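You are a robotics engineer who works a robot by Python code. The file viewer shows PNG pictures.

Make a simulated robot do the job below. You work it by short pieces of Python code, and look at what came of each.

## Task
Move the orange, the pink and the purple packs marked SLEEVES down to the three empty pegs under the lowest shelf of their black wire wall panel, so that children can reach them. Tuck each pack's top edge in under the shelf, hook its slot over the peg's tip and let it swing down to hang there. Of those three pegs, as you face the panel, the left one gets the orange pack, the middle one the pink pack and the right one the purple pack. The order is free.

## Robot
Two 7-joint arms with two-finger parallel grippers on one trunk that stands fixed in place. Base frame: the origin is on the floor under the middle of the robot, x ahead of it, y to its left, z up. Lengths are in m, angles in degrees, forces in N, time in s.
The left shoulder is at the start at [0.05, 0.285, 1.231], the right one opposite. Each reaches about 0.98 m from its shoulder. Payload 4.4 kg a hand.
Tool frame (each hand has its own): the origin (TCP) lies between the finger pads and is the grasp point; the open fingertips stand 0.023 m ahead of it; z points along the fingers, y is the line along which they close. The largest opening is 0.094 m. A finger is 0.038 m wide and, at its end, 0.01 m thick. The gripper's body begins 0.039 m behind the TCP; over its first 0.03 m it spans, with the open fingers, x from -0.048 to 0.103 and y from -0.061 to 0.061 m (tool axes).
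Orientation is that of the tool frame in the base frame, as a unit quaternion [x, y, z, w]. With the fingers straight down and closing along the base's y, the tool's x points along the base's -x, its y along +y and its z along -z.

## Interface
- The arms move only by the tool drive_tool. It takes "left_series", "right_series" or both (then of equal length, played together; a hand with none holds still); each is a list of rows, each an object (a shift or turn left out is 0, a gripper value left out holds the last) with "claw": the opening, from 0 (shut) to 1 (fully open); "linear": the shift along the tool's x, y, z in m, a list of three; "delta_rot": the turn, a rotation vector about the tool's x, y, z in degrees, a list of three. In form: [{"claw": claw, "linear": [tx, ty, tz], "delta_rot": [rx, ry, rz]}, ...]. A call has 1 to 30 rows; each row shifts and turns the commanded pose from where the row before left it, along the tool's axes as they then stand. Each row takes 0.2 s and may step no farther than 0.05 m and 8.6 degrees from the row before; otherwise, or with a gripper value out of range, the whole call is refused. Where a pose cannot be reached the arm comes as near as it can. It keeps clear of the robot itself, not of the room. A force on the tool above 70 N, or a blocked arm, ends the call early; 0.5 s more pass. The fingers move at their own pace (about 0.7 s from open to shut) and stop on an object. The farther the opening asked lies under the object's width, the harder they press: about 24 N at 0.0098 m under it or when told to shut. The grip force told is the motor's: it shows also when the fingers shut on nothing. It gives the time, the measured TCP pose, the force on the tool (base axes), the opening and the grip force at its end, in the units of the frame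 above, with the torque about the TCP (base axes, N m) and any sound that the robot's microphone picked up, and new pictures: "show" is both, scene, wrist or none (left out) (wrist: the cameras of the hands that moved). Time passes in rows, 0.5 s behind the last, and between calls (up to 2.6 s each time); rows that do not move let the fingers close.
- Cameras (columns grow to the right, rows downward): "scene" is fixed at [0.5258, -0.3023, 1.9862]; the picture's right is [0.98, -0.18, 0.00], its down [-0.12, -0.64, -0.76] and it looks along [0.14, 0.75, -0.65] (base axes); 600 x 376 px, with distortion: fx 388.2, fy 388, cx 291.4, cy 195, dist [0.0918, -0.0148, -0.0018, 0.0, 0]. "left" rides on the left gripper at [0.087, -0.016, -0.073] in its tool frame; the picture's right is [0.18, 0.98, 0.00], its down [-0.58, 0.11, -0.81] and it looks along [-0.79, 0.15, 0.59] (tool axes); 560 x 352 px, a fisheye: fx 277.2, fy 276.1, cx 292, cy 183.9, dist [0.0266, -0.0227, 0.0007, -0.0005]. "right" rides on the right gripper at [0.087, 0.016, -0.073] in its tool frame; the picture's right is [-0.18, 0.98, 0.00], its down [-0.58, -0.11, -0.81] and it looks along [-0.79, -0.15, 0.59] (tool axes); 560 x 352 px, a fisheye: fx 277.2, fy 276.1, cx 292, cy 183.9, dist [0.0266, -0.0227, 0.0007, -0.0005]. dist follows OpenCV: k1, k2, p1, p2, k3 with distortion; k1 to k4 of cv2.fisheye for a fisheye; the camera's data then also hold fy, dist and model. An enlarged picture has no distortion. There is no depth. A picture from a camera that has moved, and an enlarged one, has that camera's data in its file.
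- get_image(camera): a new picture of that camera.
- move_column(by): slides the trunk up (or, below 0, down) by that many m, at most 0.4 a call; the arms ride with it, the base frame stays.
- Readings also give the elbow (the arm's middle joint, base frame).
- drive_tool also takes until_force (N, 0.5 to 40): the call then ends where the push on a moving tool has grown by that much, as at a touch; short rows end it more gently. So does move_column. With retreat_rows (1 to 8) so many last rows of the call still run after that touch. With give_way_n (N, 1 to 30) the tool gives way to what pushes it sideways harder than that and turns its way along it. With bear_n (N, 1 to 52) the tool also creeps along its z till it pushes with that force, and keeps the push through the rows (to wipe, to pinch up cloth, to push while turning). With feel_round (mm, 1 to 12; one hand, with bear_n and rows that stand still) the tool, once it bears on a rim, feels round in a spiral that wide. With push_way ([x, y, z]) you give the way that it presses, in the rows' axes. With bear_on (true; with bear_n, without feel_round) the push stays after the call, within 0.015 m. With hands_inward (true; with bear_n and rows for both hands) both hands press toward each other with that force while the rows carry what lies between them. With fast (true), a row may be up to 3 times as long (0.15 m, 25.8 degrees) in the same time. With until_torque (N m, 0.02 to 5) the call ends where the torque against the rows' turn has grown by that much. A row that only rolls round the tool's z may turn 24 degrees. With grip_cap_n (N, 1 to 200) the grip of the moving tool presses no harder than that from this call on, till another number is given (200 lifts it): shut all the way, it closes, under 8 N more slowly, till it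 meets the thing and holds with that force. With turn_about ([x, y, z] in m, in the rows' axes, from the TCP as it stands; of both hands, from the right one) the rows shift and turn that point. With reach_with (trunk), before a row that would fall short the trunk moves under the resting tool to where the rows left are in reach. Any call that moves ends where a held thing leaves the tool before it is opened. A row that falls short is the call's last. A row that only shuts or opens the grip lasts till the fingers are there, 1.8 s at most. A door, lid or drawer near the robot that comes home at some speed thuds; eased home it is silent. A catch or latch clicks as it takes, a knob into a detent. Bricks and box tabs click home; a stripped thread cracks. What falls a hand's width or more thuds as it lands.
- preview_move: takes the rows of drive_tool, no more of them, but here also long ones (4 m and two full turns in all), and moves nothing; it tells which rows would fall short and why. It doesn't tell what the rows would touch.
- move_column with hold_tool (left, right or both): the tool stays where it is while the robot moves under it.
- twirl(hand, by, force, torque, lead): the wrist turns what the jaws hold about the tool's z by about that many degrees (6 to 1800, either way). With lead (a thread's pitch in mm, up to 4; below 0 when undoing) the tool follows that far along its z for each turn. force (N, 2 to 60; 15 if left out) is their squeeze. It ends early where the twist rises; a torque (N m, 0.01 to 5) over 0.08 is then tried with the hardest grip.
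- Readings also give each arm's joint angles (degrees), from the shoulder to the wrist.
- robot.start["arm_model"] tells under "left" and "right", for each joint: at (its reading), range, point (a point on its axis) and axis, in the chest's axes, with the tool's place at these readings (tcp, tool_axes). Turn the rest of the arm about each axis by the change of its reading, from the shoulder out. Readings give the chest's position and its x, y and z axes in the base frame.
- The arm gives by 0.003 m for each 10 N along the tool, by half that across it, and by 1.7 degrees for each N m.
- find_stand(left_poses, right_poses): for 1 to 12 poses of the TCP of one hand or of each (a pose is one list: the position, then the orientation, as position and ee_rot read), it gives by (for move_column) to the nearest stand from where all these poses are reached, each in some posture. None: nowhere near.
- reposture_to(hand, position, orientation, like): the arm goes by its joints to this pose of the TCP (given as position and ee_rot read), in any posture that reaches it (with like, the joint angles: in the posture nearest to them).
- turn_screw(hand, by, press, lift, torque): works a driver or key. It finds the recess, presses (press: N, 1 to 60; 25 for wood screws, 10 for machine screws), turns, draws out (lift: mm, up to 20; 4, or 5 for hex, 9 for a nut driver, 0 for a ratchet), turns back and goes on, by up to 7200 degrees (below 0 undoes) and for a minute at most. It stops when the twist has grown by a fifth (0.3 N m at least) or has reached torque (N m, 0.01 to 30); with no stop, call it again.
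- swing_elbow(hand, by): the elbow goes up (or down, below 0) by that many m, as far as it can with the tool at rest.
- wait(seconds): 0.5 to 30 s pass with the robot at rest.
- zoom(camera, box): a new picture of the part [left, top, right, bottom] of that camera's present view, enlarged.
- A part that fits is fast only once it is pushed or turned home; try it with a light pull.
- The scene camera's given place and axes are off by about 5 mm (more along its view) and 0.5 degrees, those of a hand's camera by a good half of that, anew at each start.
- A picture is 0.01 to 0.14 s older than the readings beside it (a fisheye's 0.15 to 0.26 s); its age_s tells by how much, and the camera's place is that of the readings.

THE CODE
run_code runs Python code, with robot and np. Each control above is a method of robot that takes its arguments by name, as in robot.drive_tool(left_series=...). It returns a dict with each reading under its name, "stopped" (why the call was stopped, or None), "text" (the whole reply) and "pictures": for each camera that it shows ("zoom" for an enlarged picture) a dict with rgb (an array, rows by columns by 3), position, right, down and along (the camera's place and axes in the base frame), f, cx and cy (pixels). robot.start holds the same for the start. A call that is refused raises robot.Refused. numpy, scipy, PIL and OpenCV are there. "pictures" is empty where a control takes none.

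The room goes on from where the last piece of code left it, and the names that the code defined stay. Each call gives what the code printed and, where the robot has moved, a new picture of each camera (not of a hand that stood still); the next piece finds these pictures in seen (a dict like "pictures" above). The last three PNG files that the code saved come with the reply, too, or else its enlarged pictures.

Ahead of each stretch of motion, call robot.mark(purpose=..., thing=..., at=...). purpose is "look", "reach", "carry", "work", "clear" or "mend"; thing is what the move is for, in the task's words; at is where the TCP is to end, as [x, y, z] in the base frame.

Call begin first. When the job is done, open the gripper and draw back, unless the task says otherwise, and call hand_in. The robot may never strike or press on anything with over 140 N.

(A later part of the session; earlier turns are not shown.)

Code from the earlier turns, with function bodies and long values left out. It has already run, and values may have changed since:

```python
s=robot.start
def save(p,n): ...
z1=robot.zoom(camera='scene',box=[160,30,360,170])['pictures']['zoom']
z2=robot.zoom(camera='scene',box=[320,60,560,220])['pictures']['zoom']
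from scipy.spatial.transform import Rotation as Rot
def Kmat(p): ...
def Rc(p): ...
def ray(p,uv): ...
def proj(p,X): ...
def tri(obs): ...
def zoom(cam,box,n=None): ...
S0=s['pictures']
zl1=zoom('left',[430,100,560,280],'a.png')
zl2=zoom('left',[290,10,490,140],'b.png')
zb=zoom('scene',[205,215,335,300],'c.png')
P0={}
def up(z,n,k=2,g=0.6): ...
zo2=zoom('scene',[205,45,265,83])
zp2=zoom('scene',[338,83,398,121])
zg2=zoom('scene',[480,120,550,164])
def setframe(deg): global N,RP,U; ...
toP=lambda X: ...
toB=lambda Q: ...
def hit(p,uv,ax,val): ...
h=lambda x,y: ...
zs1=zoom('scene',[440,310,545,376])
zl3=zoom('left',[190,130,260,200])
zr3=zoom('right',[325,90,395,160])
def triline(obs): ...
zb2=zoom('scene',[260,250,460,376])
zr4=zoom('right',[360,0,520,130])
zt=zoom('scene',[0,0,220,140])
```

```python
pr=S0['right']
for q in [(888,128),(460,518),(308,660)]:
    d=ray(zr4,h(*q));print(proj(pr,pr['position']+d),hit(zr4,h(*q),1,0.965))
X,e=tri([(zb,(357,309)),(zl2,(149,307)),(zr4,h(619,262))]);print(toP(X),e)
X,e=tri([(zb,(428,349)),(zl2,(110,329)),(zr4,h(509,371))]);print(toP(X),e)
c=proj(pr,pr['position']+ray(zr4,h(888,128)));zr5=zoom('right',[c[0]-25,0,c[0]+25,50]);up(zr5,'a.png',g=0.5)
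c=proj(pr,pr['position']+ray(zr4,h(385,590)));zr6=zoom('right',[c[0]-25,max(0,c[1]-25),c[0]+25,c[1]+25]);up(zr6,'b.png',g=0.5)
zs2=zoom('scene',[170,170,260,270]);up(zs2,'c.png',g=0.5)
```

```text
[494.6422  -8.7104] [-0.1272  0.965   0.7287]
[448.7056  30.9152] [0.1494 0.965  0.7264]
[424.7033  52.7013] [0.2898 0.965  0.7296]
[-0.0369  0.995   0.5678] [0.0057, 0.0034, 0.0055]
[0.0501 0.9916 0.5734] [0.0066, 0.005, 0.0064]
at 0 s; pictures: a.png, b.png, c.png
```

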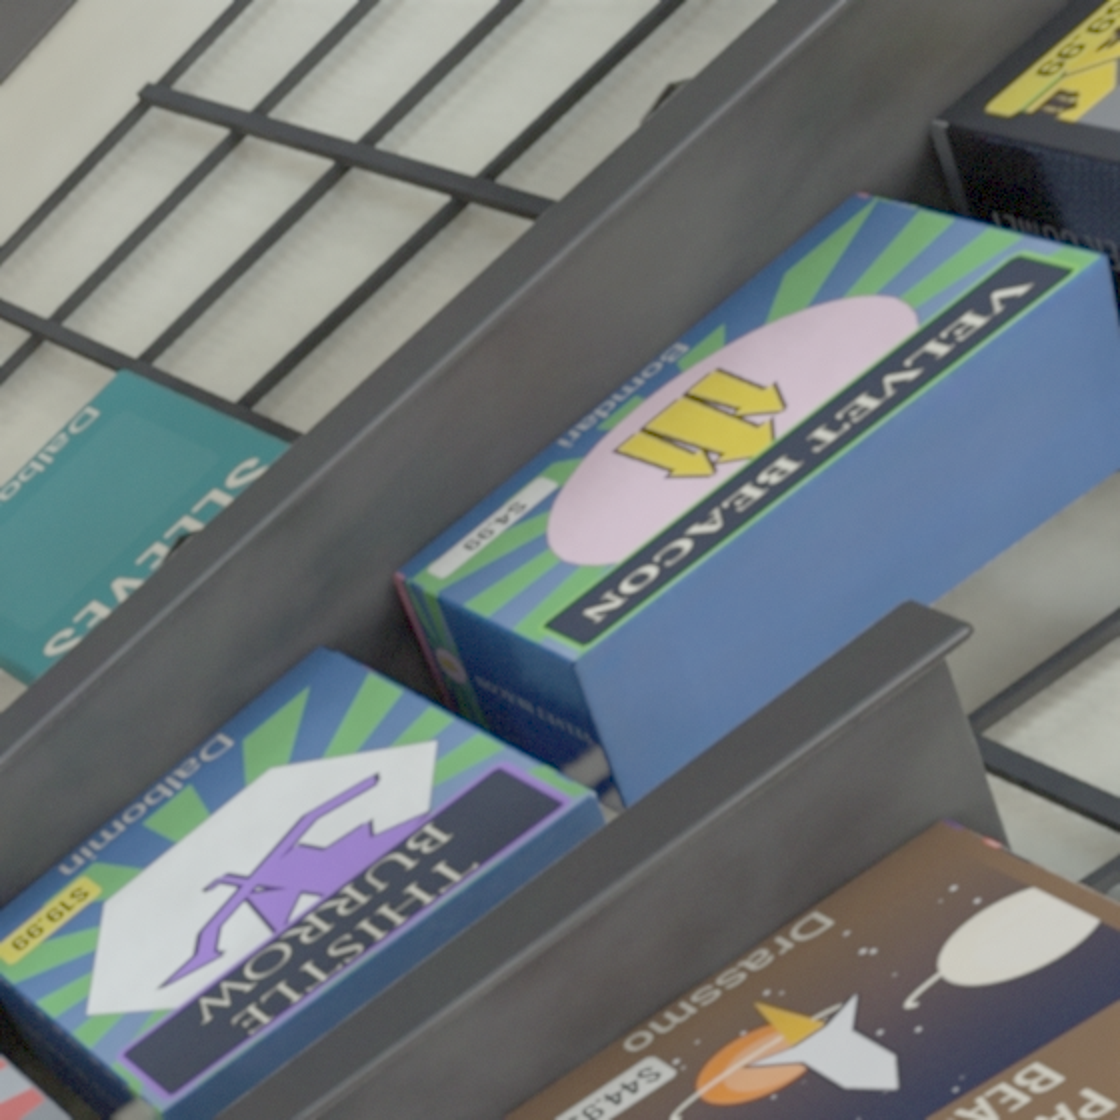

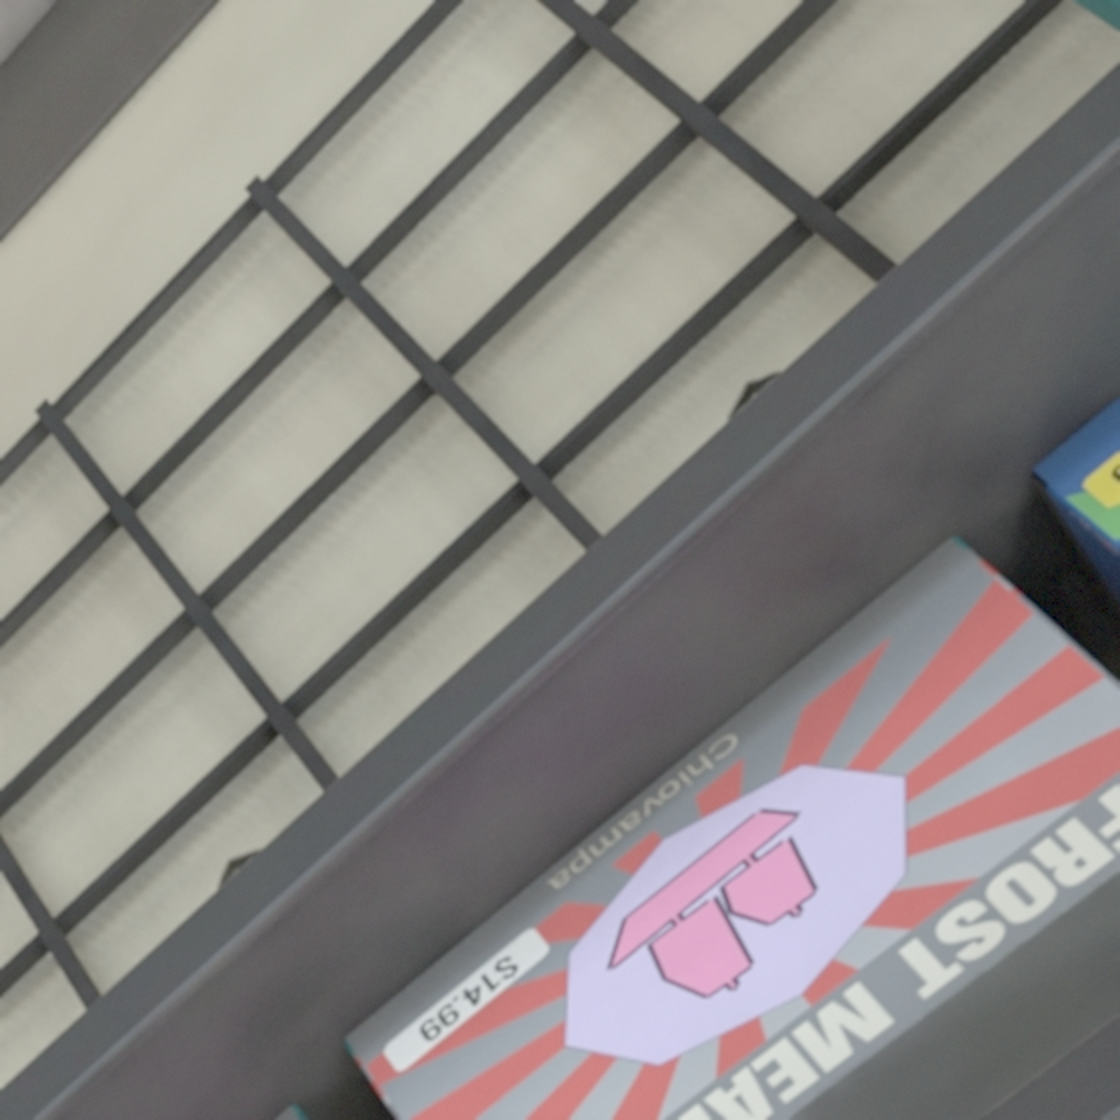

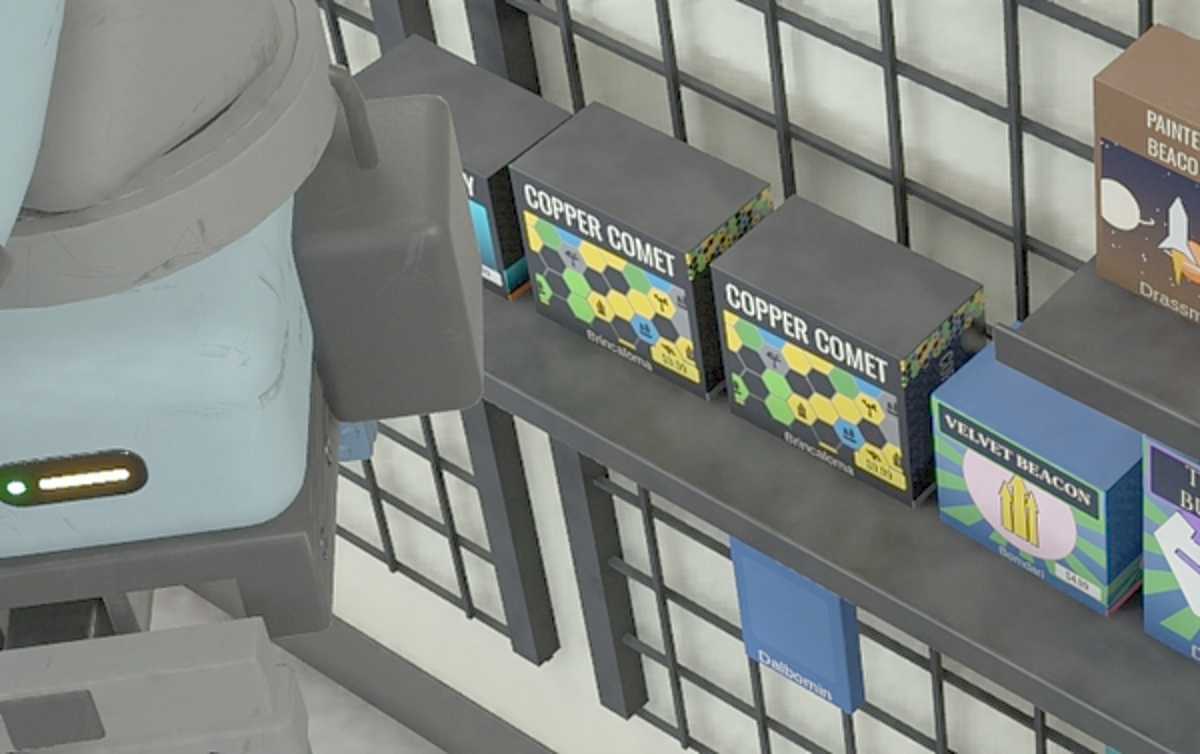

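```python
from scipy.spatial.transform import Slerp
from scipy.interpolate import PchipInterpolator, CubicSpline
Z=np.array([0,0,1.])
def Rtool(pitch):
    t=np.radians(pitch);z=N*np.cos(t)-Z*np.sin(t);x=-Z*np.cos(t)-N*np.sin(t);return Rot.from_matrix(np.array([x,np.cross(z,x),z]).T)
def pose(u,n,z,pitch=0): return (toB([u,n,z]),Rtool(pitch))
last=dict(s)
def cur(): return (np.array(last['left_position']),Rot.from_quat(last['left_ee_rot']))
def rows_from(poses,start=None,claw=None):
    p0,R0=start or cur();rows=[]
    for i,(p,R) in enumerate(poses):
        r={'linear':[float(x) for x in R0.inv().apply(p-p0)],'delta_rot':[float(x) for x in np.degrees((R0.inv()*R).as_rotvec())]}
        if claw is not None: r['claw']=float(claw)
        rows.append(r);p0,R0=p,R
    return rows
def path(wps,vmax=0.04,wmax=7.0,start=None,ease=True,nmin=2):
    W=[start or cur()]+list(wps)
    L=[max(np.linalg.norm(b[0]-a[0])/vmax,np.degrees((a[1].inv()*b[1]).magnitude())/wmax,1e-3) for a,b in zip(W[:-1],W[1:])]
    T=np.r_[0,np.cumsum(L)]
    f=PchipInterpolator(T,np.array([toP(w[0]) for w in W]));sl=Slerp(T,Rot.concatenate([w[1] for w in W]))
    n=max(nmin,int(np.ceil(T[-1])))
    while True:
        v=np.ones(n)
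        if ease:
            k=np.arange(n);v=np.minimum(1,np.minimum((k+1)/3,(n-k)/3.5))
        t=np.clip(np.cumsum(v)/v.sum()*T[-1],0,T[-1])
        out=[(toB(f(x)),sl(x)) for x in t]
        A=[W[0]]+out
        if max(np.linalg.norm(b[0]-a[0]) for a,b in zip(A[:-1],A[1:]))<=min(vmax*1.1,0.0495) and max(np.degrees((a[1].inv()*b[1]).magnitude()) for a,b in zip(A[:-1],A[1:]))<=min(wmax*1.1,8.5): return out
        n+=1
def status(r=None):
    r=r or last
    p=np.array(r['left_position']);R=Rot.from_quat(r['left_ee_rot']);M=RP.T@R.as_matrix()
    print('t',r['t'],'stopped',r['stopped'],'P',toP(p),'pitch %.2f yaw %.2f roll %.2f'%(np.degrees(np.arctan2(-M[2,2],M[1,2])),np.degrees(np.arctan2(-M[1,1],-M[0,1])),np.degrees(np.arcsin(M[2,1]))))
    print('  F(unz)',toP(r['left_ft_force']),'T',toP(r['left_wrist_torque']),'w',r['left_width'],'grip',r['left_grip_force'],'q',r['left_joint angles'],'elbow',toP(r['left_elbow']),'chest',r['chest position'])
    ex=[l for l in r['text'].split('\n') if not l.startswith(('t:','left_','right_','trunk','chest'))]
    if ex: print('  ',ex)
def go(poses,claw=None,**kw):
    global last
    rows=rows_from(poses,claw=claw)
    for i in range(0,len(rows),30):
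        last=robot.drive_tool(left_series=rows[i:i+30],**kw)
        if last['stopped']: break
    status();return last
def prev(poses,start=None):
    print(len(poses),robot.preview_move(left_series=rows_from(poses))['text'])
def p7(P): return [float(x) for x in np.r_[P[0],P[1].as_quat()]]
status()
pp=path([pose(-0.238,0.78,1.45)]);prev(pp)
prev(pp+[pose(-0.238,0.9,1.45),pose(-0.238,1.0,1.45)])
for nm,L in {'o_up':[pose(-.238,1.0,1.45)],'p_up':[pose(.226,1.0,1.45)],'u_up':[pose(.341,1.0,1.45),pose(.341,1.0,1.46)],
  'o_dn':[pose(-.13,1.0,.66),pose(-.13,.93,.68,30),pose(-.13,.8,.68,30)],'p_dn':[pose(.147,1.0,.66),pose(.147,.93,.68,30)],'u_dn':[pose(.287,1.0,.66),pose(.287,.93,.68,30)]}.items():
    print(nm,robot.find_stand(left_poses=[p7(x) for x in L])['text'])
```

```text
t 0.0 stopped None P [-0.0638  0.4277  1.5764] pitch 90.00 yaw -45.00 roll 0.00
  F(unz) [-0.9899  0.7071 -0.7   ] T [-0.0071 -0.0212 -0.01  ] w 0.0939 grip 0.0 q [18.7, 141.2, 30.5, 101.1, -22.7, 115.2, -145.9] elbow [-0.4105  0.3544  1.5527] chest [0.0005, -0.0003, 1.2307]
16 every row is in reach
18 every row is in reach
o_up by: 0.0
p_up by: 0.2
u_up by: None
o_dn by: -0.3
p_dn by: -0.3
u_dn by: None
at 0 s; pictures: scene
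```

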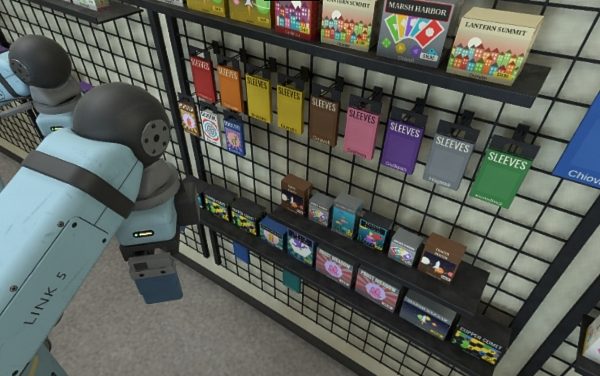

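```python
AM=s['arm_model']
def fk(q,side='left',chest=np.array([0.0005,-0.0003,1.2307])):
    m=AM[side];T=np.eye(4);pts=[]
    for i in range(7):
        a=np.array(m['axis'][i]);a=a/np.linalg.norm(a);c=np.array(m['point'][i])
        pts.append(T[:3,:3]@c+T[:3,3]+chest)
        R=Rot.from_rotvec(a*np.radians(q[i]-m['at'][i])).as_matrix();A=np.eye(4);A[:3,:3]=R;A[:3,3]=c-R@c;T=T@A
    return T[:3,:3]@np.array(m['tcp'])+T[:3,3]+chest,Rot.from_matrix(T[:3,:3]@np.array(m['tool_axes']).T),pts
from scipy.optimize import least_squares
def ik(P,q0,cz=1.2307,side='left',w=1e-4):
    rg=np.array(AM[side]['range']);ch=np.array([0.0005,-0.0003,cz]);q0=np.clip(q0,rg[:,0]+.01,rg[:,1]-.01)
    def f(q):
        p,R,_=fk(q,side,ch);return np.r_[p-P[0],0.2*(R*P[1].inv()).as_rotvec(),w*np.radians(q-q0)]
    r=least_squares(f,q0,bounds=(rg[:,0],rg[:,1]));return r.x,np.linalg.norm(r.fun[:6])
q=np.array(s['left_joint angles'])
for P in pp: q,e=ik(P,q);print(q.round(0),round(e,4))
print(ik(pose(.341,1.0,1.45),q,1.45),ik(pose(.287,1.0,.66),q,.921))
for n_ in (1.0,0.98,0.96,0.94,0.92):
    print(n_,robot.find_stand(left_poses=[p7(pose(.341,n_,1.45))])['text'],robot.find_stand(left_poses=[p7(pose(.287,n_,.66))])['text'])
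for n_ in (0.96,0.98,1.0,1.02,1.04):
    prev(pp+[pose(.341,.8,1.2307),pose(.341,n_,1.2307)])
```

```text
[  20.  140.   30.  102.  -25.  114. -146.] 0.0
[  21.  139.   28.  103.  -30.  112. -147.] 0.0
[  24.  137.   25.  105.  -37.  108. -148.] 0.0
[  28.  136.   21.  107.  -44.  104. -148.] 0.0
[  31.  135.   16.  109.  -51.   99. -148.] 0.0
[  35.  134.   11.  112.  -58.   93. -148.] 0.0
[  38.  134.    6.  114.  -64.   87. -147.] 0.0
[  42.  134.   -0.  116.  -71.   80. -145.] 0.0
[  44.  133.   -5.  118.  -79.   75. -142.] 0.0
[  47.  131.  -11.  120.  -89.   70. -138.] 0.0
[  50.  130.  -16.  121.  -99.   65. -132.] 0.0
[  52.  128.  -22.  121. -110.   61. -126.] 0.0
[  55.  125.  -27.  122. -122.   58. -119.] 0.0
[  57.  123.  -32.  121. -133.   57. -113.] 0.0
[  59.  121.  -36.  120. -140.   56. -109.] 0.0
[  60.  120.  -37.  120. -144.   56. -107.] 0.0
(array([  97.476 ,   22.5538, -113.3468,   39.1882, -163.9879,   59.1781,  -81.5577]), np.float64(2.4316447889854156e-07)) (array([  82.2166,   19.6658, -134.3442,   33.7776, -163.9989,   57.4469,  -52.8541]), np.float64(2.912266832939156e-07))
1.0 by: None by: None
0.98 by: 0.2 by: None
0.96 by: 0.2 by: -0.3
0.94 by: 0.2 by: -0.3
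0.92 by: 0.2 by: -0.3
18 every row is in reach
18 every row is in reach
18 every row is in reach
18 every row is in reach
18 every row is in reach
at 0 s; pictures: scene
```

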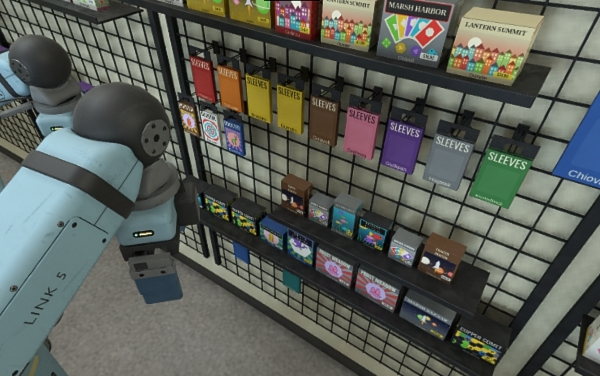

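```python
base=[pp[3],pp[7],pp[11],pp[-1],pose(-.238,1.0,1.45),pose(-.238,.8,1.45)]
r=robot.preview_move(left_series=rows_from(base+[pose(-.13,.78,.68+.3,30),pose(-.13,.94,.68+.3,30),pose(-.13,1.0,.66+.3,0)]));print({k:v for k,v in r.items() if k!='pictures'})
for n_ in (0.99,1.0,1.01,1.02):
    prev(base+[pose(.287,.78,.68+.305,30),pose(.287,.94,.68+.305,30),pose(.287,n_,.66+.305,0)])
# top shelf, booster pegs
print(hit(z2,(507,117),1,0.9),hit(z2,(552,27),1,1.08))
print('booster',toP(tri([(z1,(137,217)),(zl1,(352,203))])[0]),toP(tri([(z1,(181,226)),(zl1,(243,235))])[0]))
```

```text
{'stopped': None, 'text': 'left hand would fall short: row 7, 8, 9 (row 7: joint 5 at its end (1 is at the shoulder); short by 0.136 m and 8.0 degrees; another posture of the arm reaches the last pose; with reach_with the robot looks for a place from which the rows are in reach)', 'left hand would fall short': 'row 7, 8, 9 (row 7: joint 5 at its end (1 is at the shoulder); short by 0.136 m and 8.0 degrees; another posture of the arm reaches the last pose; with reach_with the robot looks for a place from which the rows are in reach)'}
9 every row is in reach
9 every row is in reach
9 every row is in reach
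9 every row is in reach
[0.5699 0.9    1.6524] [0.5707 1.08   1.6589]
booster [-0.3924  1.0045  1.3078] [-0.3118  1.0034  1.3151]
at 0 s; pictures: scene
```

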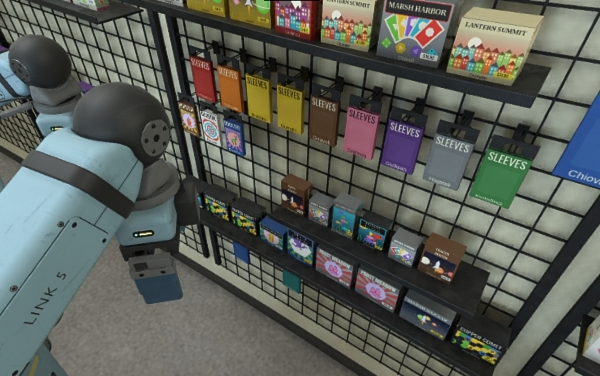

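```python
def elbow_for(P,cz,sw):
    S=np.array([0.0505,0.2847,cz]);W=P[0]-0.162*P[1].apply([0,0,1]);d=W-S;L=np.linalg.norm(d);d/=L
    a=(0.4205**2-0.4005**2+L*L)/(2*L);r=np.sqrt(max(0,0.4205**2-a*a));upv=Z-d*(d@Z);upv/=np.linalg.norm(upv);lf=np.cross(upv,d)
    return S+a*d+r*(np.cos(np.radians(sw))*upv+np.sin(np.radians(sw))*lf)
def iks(P,cz,sw,n=12):
    E=elbow_for(P,cz,sw);rg=np.array(AM['left']['range']);ch=np.array([0.0005,-0.0003,cz]);out=[];rs=np.random.RandomState(0)
    def f(q):
        p,R,pts=fk(q,'left',ch);return np.r_[p-P[0],0.2*(R*P[1].inv()).as_rotvec(),0.2*(pts[3]-E)]
    for i in range(n):
        r=least_squares(f,rs.uniform(rg[:,0],rg[:,1]),bounds=(rg[:,0],rg[:,1]),max_nfev=40)
        if np.linalg.norm(r.fun)<1e-3 and not any(np.abs(r.x-o).max()<3 for o in out): out.append(r.x)
    return out
for nm,P,cz in [('pre_o',pose(-.238,.78,1.45),1.23),('o',pose(-.238,1.0,1.45),1.23),('pre_dn',pose(-.13,.78,.68,30),.93),('dn',pose(-.13,1.0,.66,0),.93),('u_up',pose(.341,1.,1.45),1.35),('u_dn',pose(.287,1.,.66),.925)]:
    for sw in (45,90,135):
        print(nm,sw,[list(x.round(0).astype(int).tolist()) for x in iks(P,cz,sw,8)])
```

```text
pre_o 45 []
pre_o 90 [[59, 121, -37, 120, 36, -56, 74], [59, 121, -37, 120, -144, 56, -106]]
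pre_o 135 [[-15, 75, 66, 120, 29, -78, 38], [165, 105, -114, 120, 29, -78, 38], [165, 105, -114, 120, -151, 78, -142], [-15, 75, 66, 120, -151, 78, -142]]
o 45 [[1, 134, -25, 82, 22, -25, 118], [1, 134, -25, 82, -158, 25, -62]]
o 90 [[13, 106, 0, 82, -148, 40, -113], [13, 106, 0, 82, 32, -40, 67]]
o 135 [[48, 76, -1, 82, 24, -54, 30], [48, 76, -1, 82, -156, 54, -150]]
pre_dn 45 [[-25, 113, -19, 121, 10, -61, 133]]
pre_dn 90 [[-41, 74, 22, 121, 8, -67, 89]]
pre_dn 135 [[-14, 39, 23, 121, 2, -71, 46]]
dn 45 []
dn 90 [[21, 70, -38, 79, -33, -49, 114]]
dn 135 [[9, 43, 9, 79, -39, -31, 78]]
u_up 45 [[110, 17, -138, 36, 41, -53, 97], [110, 17, -138, 36, -139, 53, -83]]
u_up 90 [[97, 22, -91, 36, 6, -59, 82]]
u_up 135 [[85, 17, -43, 36, -28, -56, 66]]
u_dn 45 [[82, 19, -135, 33, 16, -57, 128]]
u_dn 90 [[70, 24, -87, 33, -18, -57, 112]]
u_dn 135 [[58, 18, -40, 33, -54, -49, 99]]
at 0 s; pictures: none, as the robot has not moved
```

```python
Ppre=pose(-.238,.82,1.44)
for sw in (100,115,130):
    print(sw,[x.round(0).tolist() for x in iks(Ppre,1.2307,sw,10)])
qT=[x for x in iks(Ppre,1.2307,115,10) if x[5]<0 and x[0]<90][0]
q0=np.array(s['left_joint angles'])
for t in np.linspace(0,1,11):
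    p,R,pts=fk(q0+t*(qT-q0));print(round(t,1),toP(p),toP(pts[5]),toP(pts[3]),toP(p+R.apply([.11,0,-.07])))
```

```text
100 [[70.0, 111.0, -44.0, 115.0, 33.0, -58.0, 65.0], [70.0, 111.0, -44.0, 115.0, -147.0, 58.0, -115.0]]
115 [[105.0, 104.0, -70.0, 115.0, 31.0, -65.0, 53.0], [105.0, 104.0, -70.0, 115.0, -149.0, 65.0, -127.0]]
130 [[-21.0, 76.0, 67.0, 115.0, 28.0, -71.0, 40.0], [159.0, 104.0, -113.0, 115.0, 28.0, -71.0, 40.0], [159.0, 104.0, -113.0, 115.0, -152.0, 71.0, -140.0], [-21.0, 76.0, 67.0, 115.0, -152.0, 71.0, -140.0]]
Traceback (most recent call last):
  File "code14", line 4, in <module>
    qT=[x for x in iks(Ppre,1.2307,115,10) if x[5]<0 and x[0]<90][0]
       ~~~~~~~~~~~~~~~~~~~~~~~~~~~~~~~~~~~~~~~~~~~~~~~~~~~~~~~~~~^^^
IndexError: list index out of range
at 0 s; pictures: none, as the robot has not moved
```

```python
for sw in (140,150,160):
    print(sw,[x.round(0).tolist() for x in iks(Ppre,1.2307,sw,10) if x[5]<0])
qT=[x for x in iks(Ppre,1.2307,150,12) if x[5]<0 and x[0]<90][0]
q0=np.array(s['left_joint angles'])
for t in np.linspace(0,1,11):
    p,R,pts=fk(q0+t*(qT-q0));print(round(t,1),toP(p),toP(pts[5]),toP(pts[3]),toP(p+R.apply([.11,0,-.07])))
```

```text
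140 [[4.0, 72.0, 48.0, 115.0, 25.0, -75.0, 32.0]]
150 [[20.0, 66.0, 39.0, 115.0, 22.0, -78.0, 24.0]]
160 [[30.0, 59.0, 36.0, 115.0, 18.0, -81.0, 16.0]]
0.0 [-0.0639  0.4275  1.5768] [-0.0637  0.4275  1.7388] [-0.4102  0.3535  1.5523] [-0.1416  0.3498  1.6469]
0.1 [-0.03    0.4409  1.5762] [-0.095   0.4583  1.7236] [-0.4318  0.3906  1.5177] [-0.1138  0.3545  1.6264]
0.2 [-0.0061  0.4519  1.5986] [-0.1237  0.4882  1.704 ] [-0.4485  0.4254  1.4783] [-0.0884  0.3622  1.6453]
0.3 [-0.0008  0.47    1.6364] [-0.1495  0.5169  1.6805] [-0.46    0.4572  1.4347] [-0.0862  0.3888  1.6922]
0.4 [-0.0175  0.5022  1.677 ] [-0.1722  0.5439  1.6534] [-0.4662  0.4856  1.3878] [-0.1159  0.4448  1.7404]
0.5 [-0.0536  0.551   1.7059] [-0.1917  0.5691  1.6232] [-0.4669  0.5099  1.3383] [-0.1705  0.5284  1.7591]
0.6 [-0.102   0.6137  1.711 ] [-0.2079  0.5922  1.5903] [-0.462   0.5299  1.2871] [-0.2308  0.6238  1.7283]
0.7 [-0.1528  0.6825  1.6846] [-0.2206  0.6128  1.555 ] [-0.4518  0.5451  1.2351] [-0.2753  0.7076  1.6477]
0.8 [-0.1964  0.7468  1.6259] [-0.2298  0.6308  1.5179] [-0.4363  0.5553  1.1832] [-0.2901  0.7596  1.5362]
0.9 [-0.2257  0.7955  1.5407] [-0.2357  0.6459  1.4794] [-0.4158  0.5603  1.1322] [-0.2744  0.7716  1.4222]
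1.0 [-0.238  0.82   1.44 ] [-0.2381  0.658   1.4401] [-0.3907  0.56    1.083 ] [-0.238  0.75   1.33 ]
at 0 s; pictures: none, as the robot has not moved
```

```python
robot.mark(purpose='reach',thing='orange SLEEVES pack',at=[float(x) for x in toB([-.238,1.0,1.45])])
last=robot.reposture_to(hand='left',position=[float(x) for x in Ppre[0]],orientation=[float(x) for x in Ppre[1].as_quat()],like=[float(x) for x in qT]);status()
def snap(box=None,n=None,k=2,g=0.6):
    z=zoom('left',box) if box is not None else robot.get_image(camera='left')['pictures']['left']
    z=dict(z);z['tcp']=cur()
    if n: up(z,n,k,g)
    return z
A1=snap([170,0,330,160],'a.png');print({a:b for a,b in A1.items() if a!='rgb'})
```

```text
t 5.4 stopped None P [-0.2382  0.8194  1.4394] pitch -0.00 yaw 0.08 roll 0.00
  F(unz) [ 0.3536  0.2121 -0.4   ] T [ 0.0212 -0.0354 -0.03  ] w 0.0939 grip 0.1 q [31.6, 137.8, -35.1, 114.8, 26.3, -40.0, 105.8] elbow [-0.4736  0.3396  1.4958] chest [0.0005, -0.0003, 1.2304]
{'position': array([0.3718, 0.6844, 1.3532]), 'right': array([-0.6946,  0.6953, -0.1847]), 'down': array([-0.6476, -0.4927,  0.5813]), 'along': array([0.3132, 0.5234, 0.7924]), 'f': 738.3, 'cx': 426.6, 'cy': 624.1, 'age_s': 0.189, 'tcp': (array([0.411 , 0.7478, 1.4394]), Rotation.from_matrix(array([[ 0.    , -0.7081,  0.7061],
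                            [ 0.    ,  0.7061,  0.7081],
                            [-1.    ,  0.    ,  0.    ]])))}
at 5 s; pictures: scene, left, a.png
```

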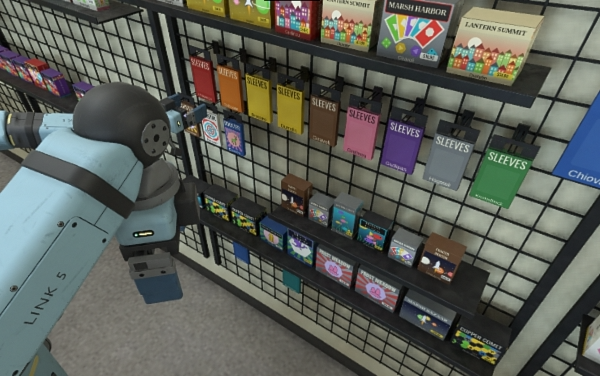

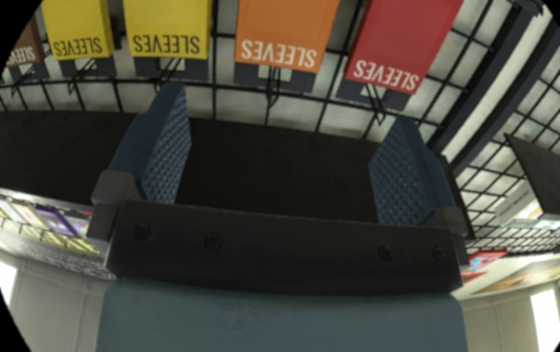

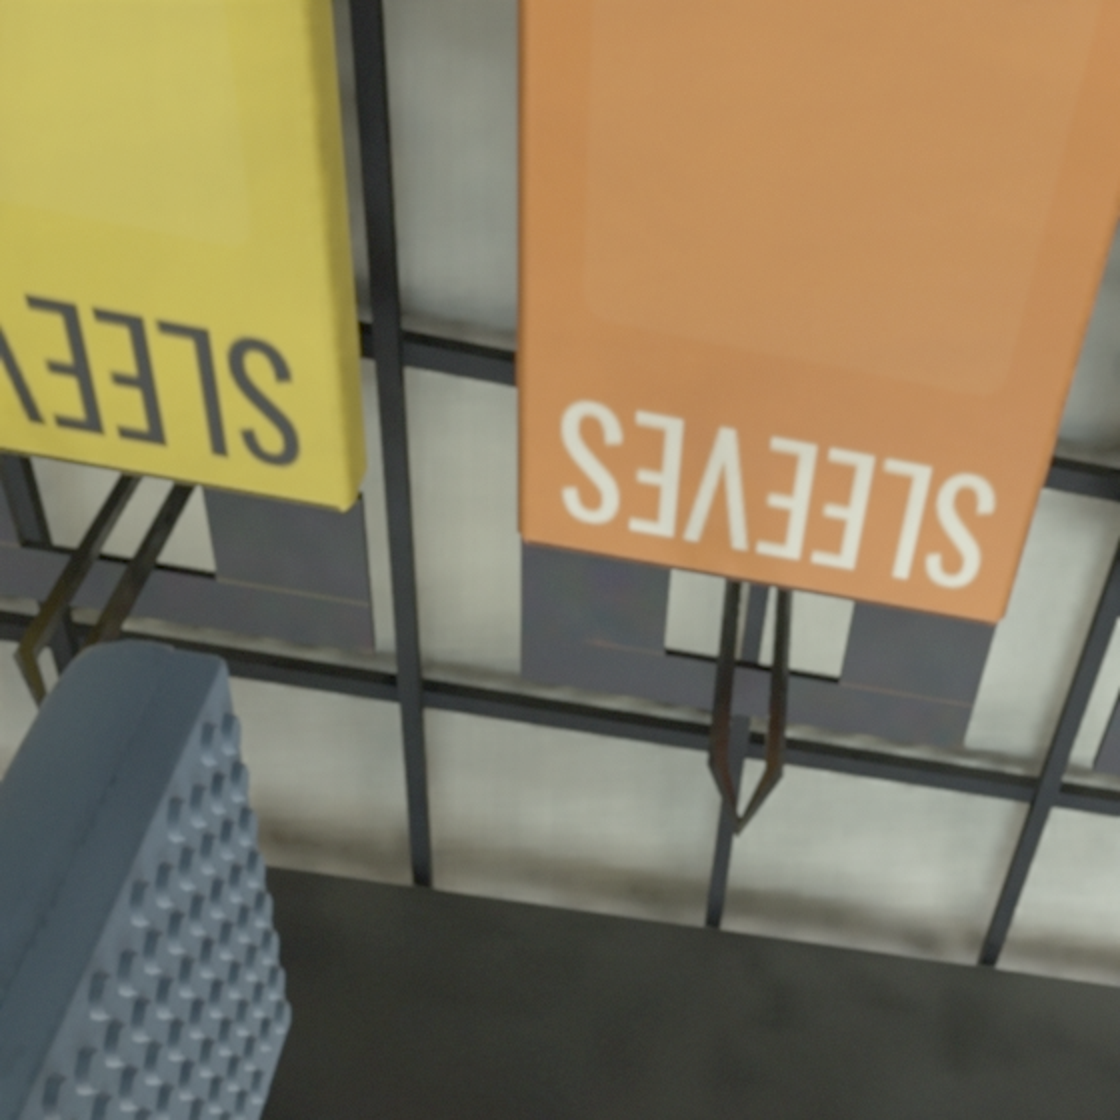

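```python
for nm,o in {'TL':[(zo2,h(233,394)),(A1,h(1002,622))],'TR':[(zo2,h(660,527)),(A1,h(522,540))],
 'hTL':[(zo2,h(226,179)),(A1,h(964,745))],'hTR':[(zo2,h(668,303)),(A1,h(521,678))],'slotL':[(zo2,h(366,284)),(A1,h(838,681))],'slotR':[(zo2,h(534,333)),(A1,h(665,656))],
 'tip':[(zo2,h(255,356)),(A1,h(738,834))],'bendR':[(zo2,h(327,402)),(A1,h(717,764))]}.items():
    X,e=tri(o);print(nm,toP(X),e)
F1=snap([130,70,220,160],'a.png',g=0.5);F2=snap([350,100,440,190],'b.png',g=0.5);F3=snap([110,150,470,350],'c.png',g=0.45)
```

```text
TL [-0.2778  1.0041  1.4998] [0.0018, 0.0018]
TR [-0.1898  1.0025  1.4998] [0.002, 0.002]
hTL [-0.2789  1.01    1.5312] [0.0022, 0.0022]
hTR [-0.1893  1.0087  1.5319] [0.0024, 0.0024]
slotL [-0.2508  1.0091  1.5212] [0.0024, 0.0024]
slotR [-0.2167  1.0083  1.5215] [0.0022, 0.0022]
tip [-0.2336  0.9668  1.5281] [0.0022, 0.0022]
bendR [-0.2283  0.9749  1.5197] [0.002, 0.002]
at 5 s; pictures: a.png, b.png, c.png
```

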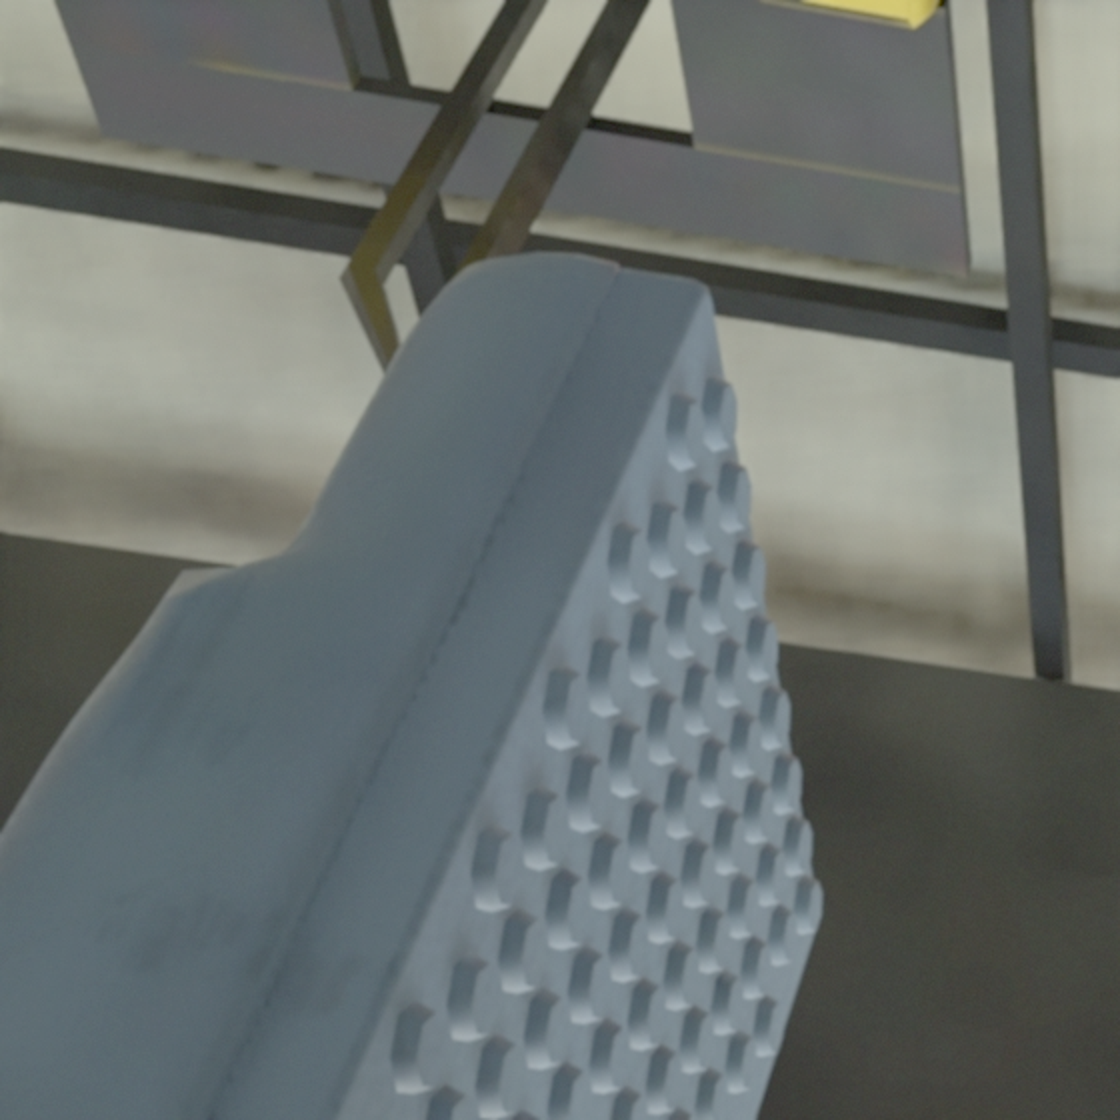

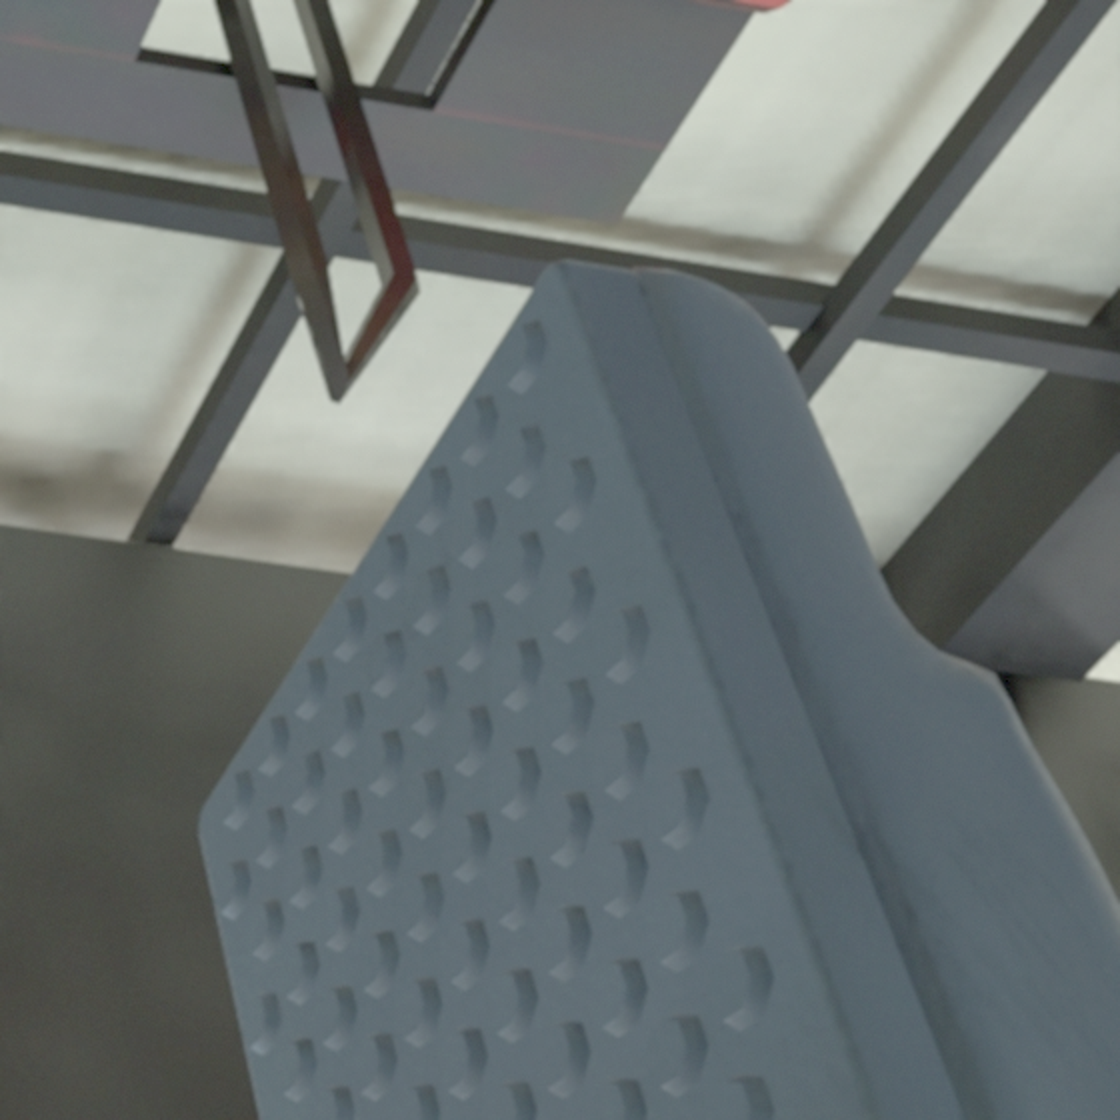

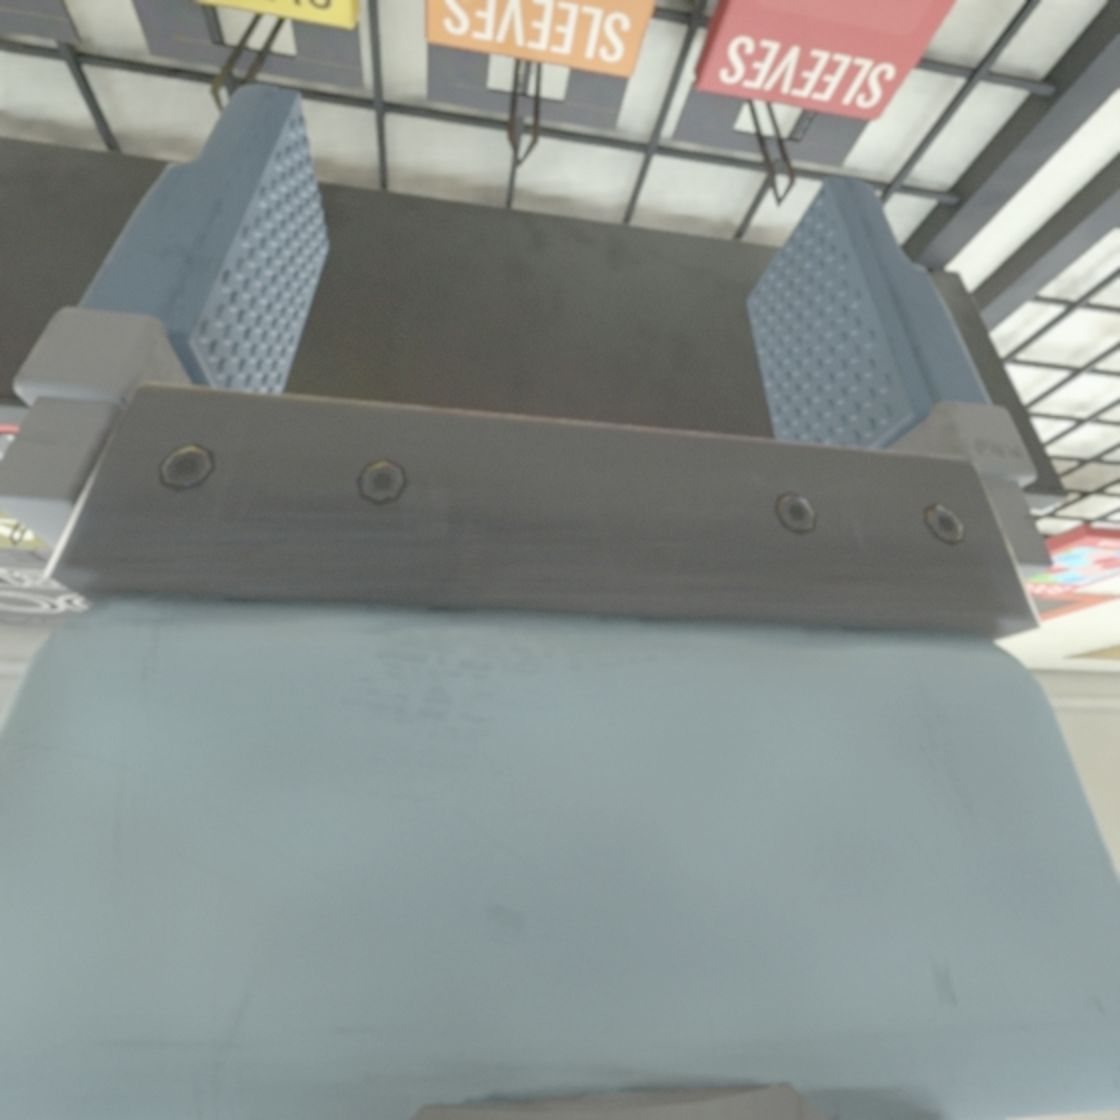

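```python
def toolcam(z):
    p,R=z['tcp'];return R.inv().apply(z['position']-p),R.inv().as_matrix()@Rc(z)
c0,M0=toolcam(F1);print(c0,M0.T)
def trayn(z,uv): return z['tcp'][1].inv().apply(ray(z,uv))
pairs=[((F1,h(712,280)),(F2,h(557,258))),((F1,h(817,925)),(F2,h(197,822))),((F3,h(186,467)),(F3,h(944,524))),((F3,h(382,481)),(F3,h(796,512))),((F3,h(47,578)),(F3,h(1040,630))),((F3,h(134,383)),(F3,h(973,460)))]
D=[(trayn(*a),trayn(*b)) for a,b in pairs]
Nn=np.array([np.cross(a,b) for a,b in D]);yv=np.linalg.svd(Nn)[2][-1];yv*=np.sign(yv[1]);print('y axis seen',yv,Nn@yv,Nn[:,1])
for Y in (np.array([0,1.,0]),yv):
  for a,b in D[:2]:
    a=a/np.linalg.norm(a-(a@Y)*Y);b=b/np.linalg.norm(b-(b@Y)*Y);k=0.095/((b-a)@Y);print('cam y',-k*(a+b)@Y/2,'corner',c0+k*(a+b)/2)
for q_ in [(447,97),(483,400),(335,420),(330,630)]:
    d=ray(zs2,h(*q_))
    for yy in (-0.02,0.0,0.02):
        t=(0.0181+yy-zs2['position'][1])/d[1];print(q_,zs2['position']+t*d-np.array(s['right_position']))
print(hit(A1,h(1002,622),1,1.003),hit(A1,h(522,540),1,1.003))
```

```text
[ 0.0862 -0.017  -0.0726] [[ 0.1847  0.9828  0.0018]
 [-0.5813  0.1106 -0.8062]
 [-0.7924  0.1478  0.5918]]
y axis seen [ 0.0064  1.     -0.0017] [-0.0015  0.0014  0.0005  0.0006 -0.0013  0.0006] [ 0.0015  0.0033  0.0013  0.0012 -0.0014  0.0021]
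cam y -0.014460647745401694 corner [ 0.0192 -0.0026  0.0237]
cam y -0.014412500208387873 corner [-0.018  -0.0026  0.0234]
cam y -0.013774505916378113 corner [ 0.0192 -0.0026  0.0237]
cam y -0.013490975384096757 corner [-0.0181 -0.0027  0.0234]
(447, 97) [ 0.0558 -0.02    0.1107]
(447, 97) [0.0533 0.     0.0953]
(447, 97) [0.0508 0.02   0.0799]
(483, 400) [ 0.0523 -0.02    0.0577]
(483, 400) [0.0495 0.     0.0388]
(483, 400) [0.0468 0.02   0.0198]
(335, 420) [ 0.0323 -0.02    0.0575]
(335, 420) [0.0282 0.     0.0385]
(335, 420) [0.0241 0.02   0.0195]
(330, 630) [ 0.024  -0.02    0.0158]
(330, 630) [ 0.0194  0.     -0.006 ]
(330, 630) [ 0.0147  0.02   -0.0277]
[-0.2761  1.003   1.4978] [-0.1884  1.003   1.4985]
at 5 s; pictures: none, as the robot has not moved
```

```python
go(path([pose(-.235,.945,1.467)]))
A2=snap([170,30,400,230],'a.png',g=0.55)
```

```text
t 6.8 stopped None P [-0.2346  0.9458  1.468 ] pitch 0.04 yaw -0.03 roll 0.11
  F(unz) [-0.4243  0.4243  0.6   ] T [ 0.      0.0141 -0.03  ] w 0.0939 grip 0.1 q [15.2, 128.5, -22.5, 91.7, 31.2, -32.8, 96.7] elbow [-0.4382  0.4392  1.4817] chest [0.0006, -0.0003, 1.2303]
   ["left joints allow a turn about the tool's z of: [310.0, -120.0]"]
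at 7 s; pictures: scene, left, a.png
```

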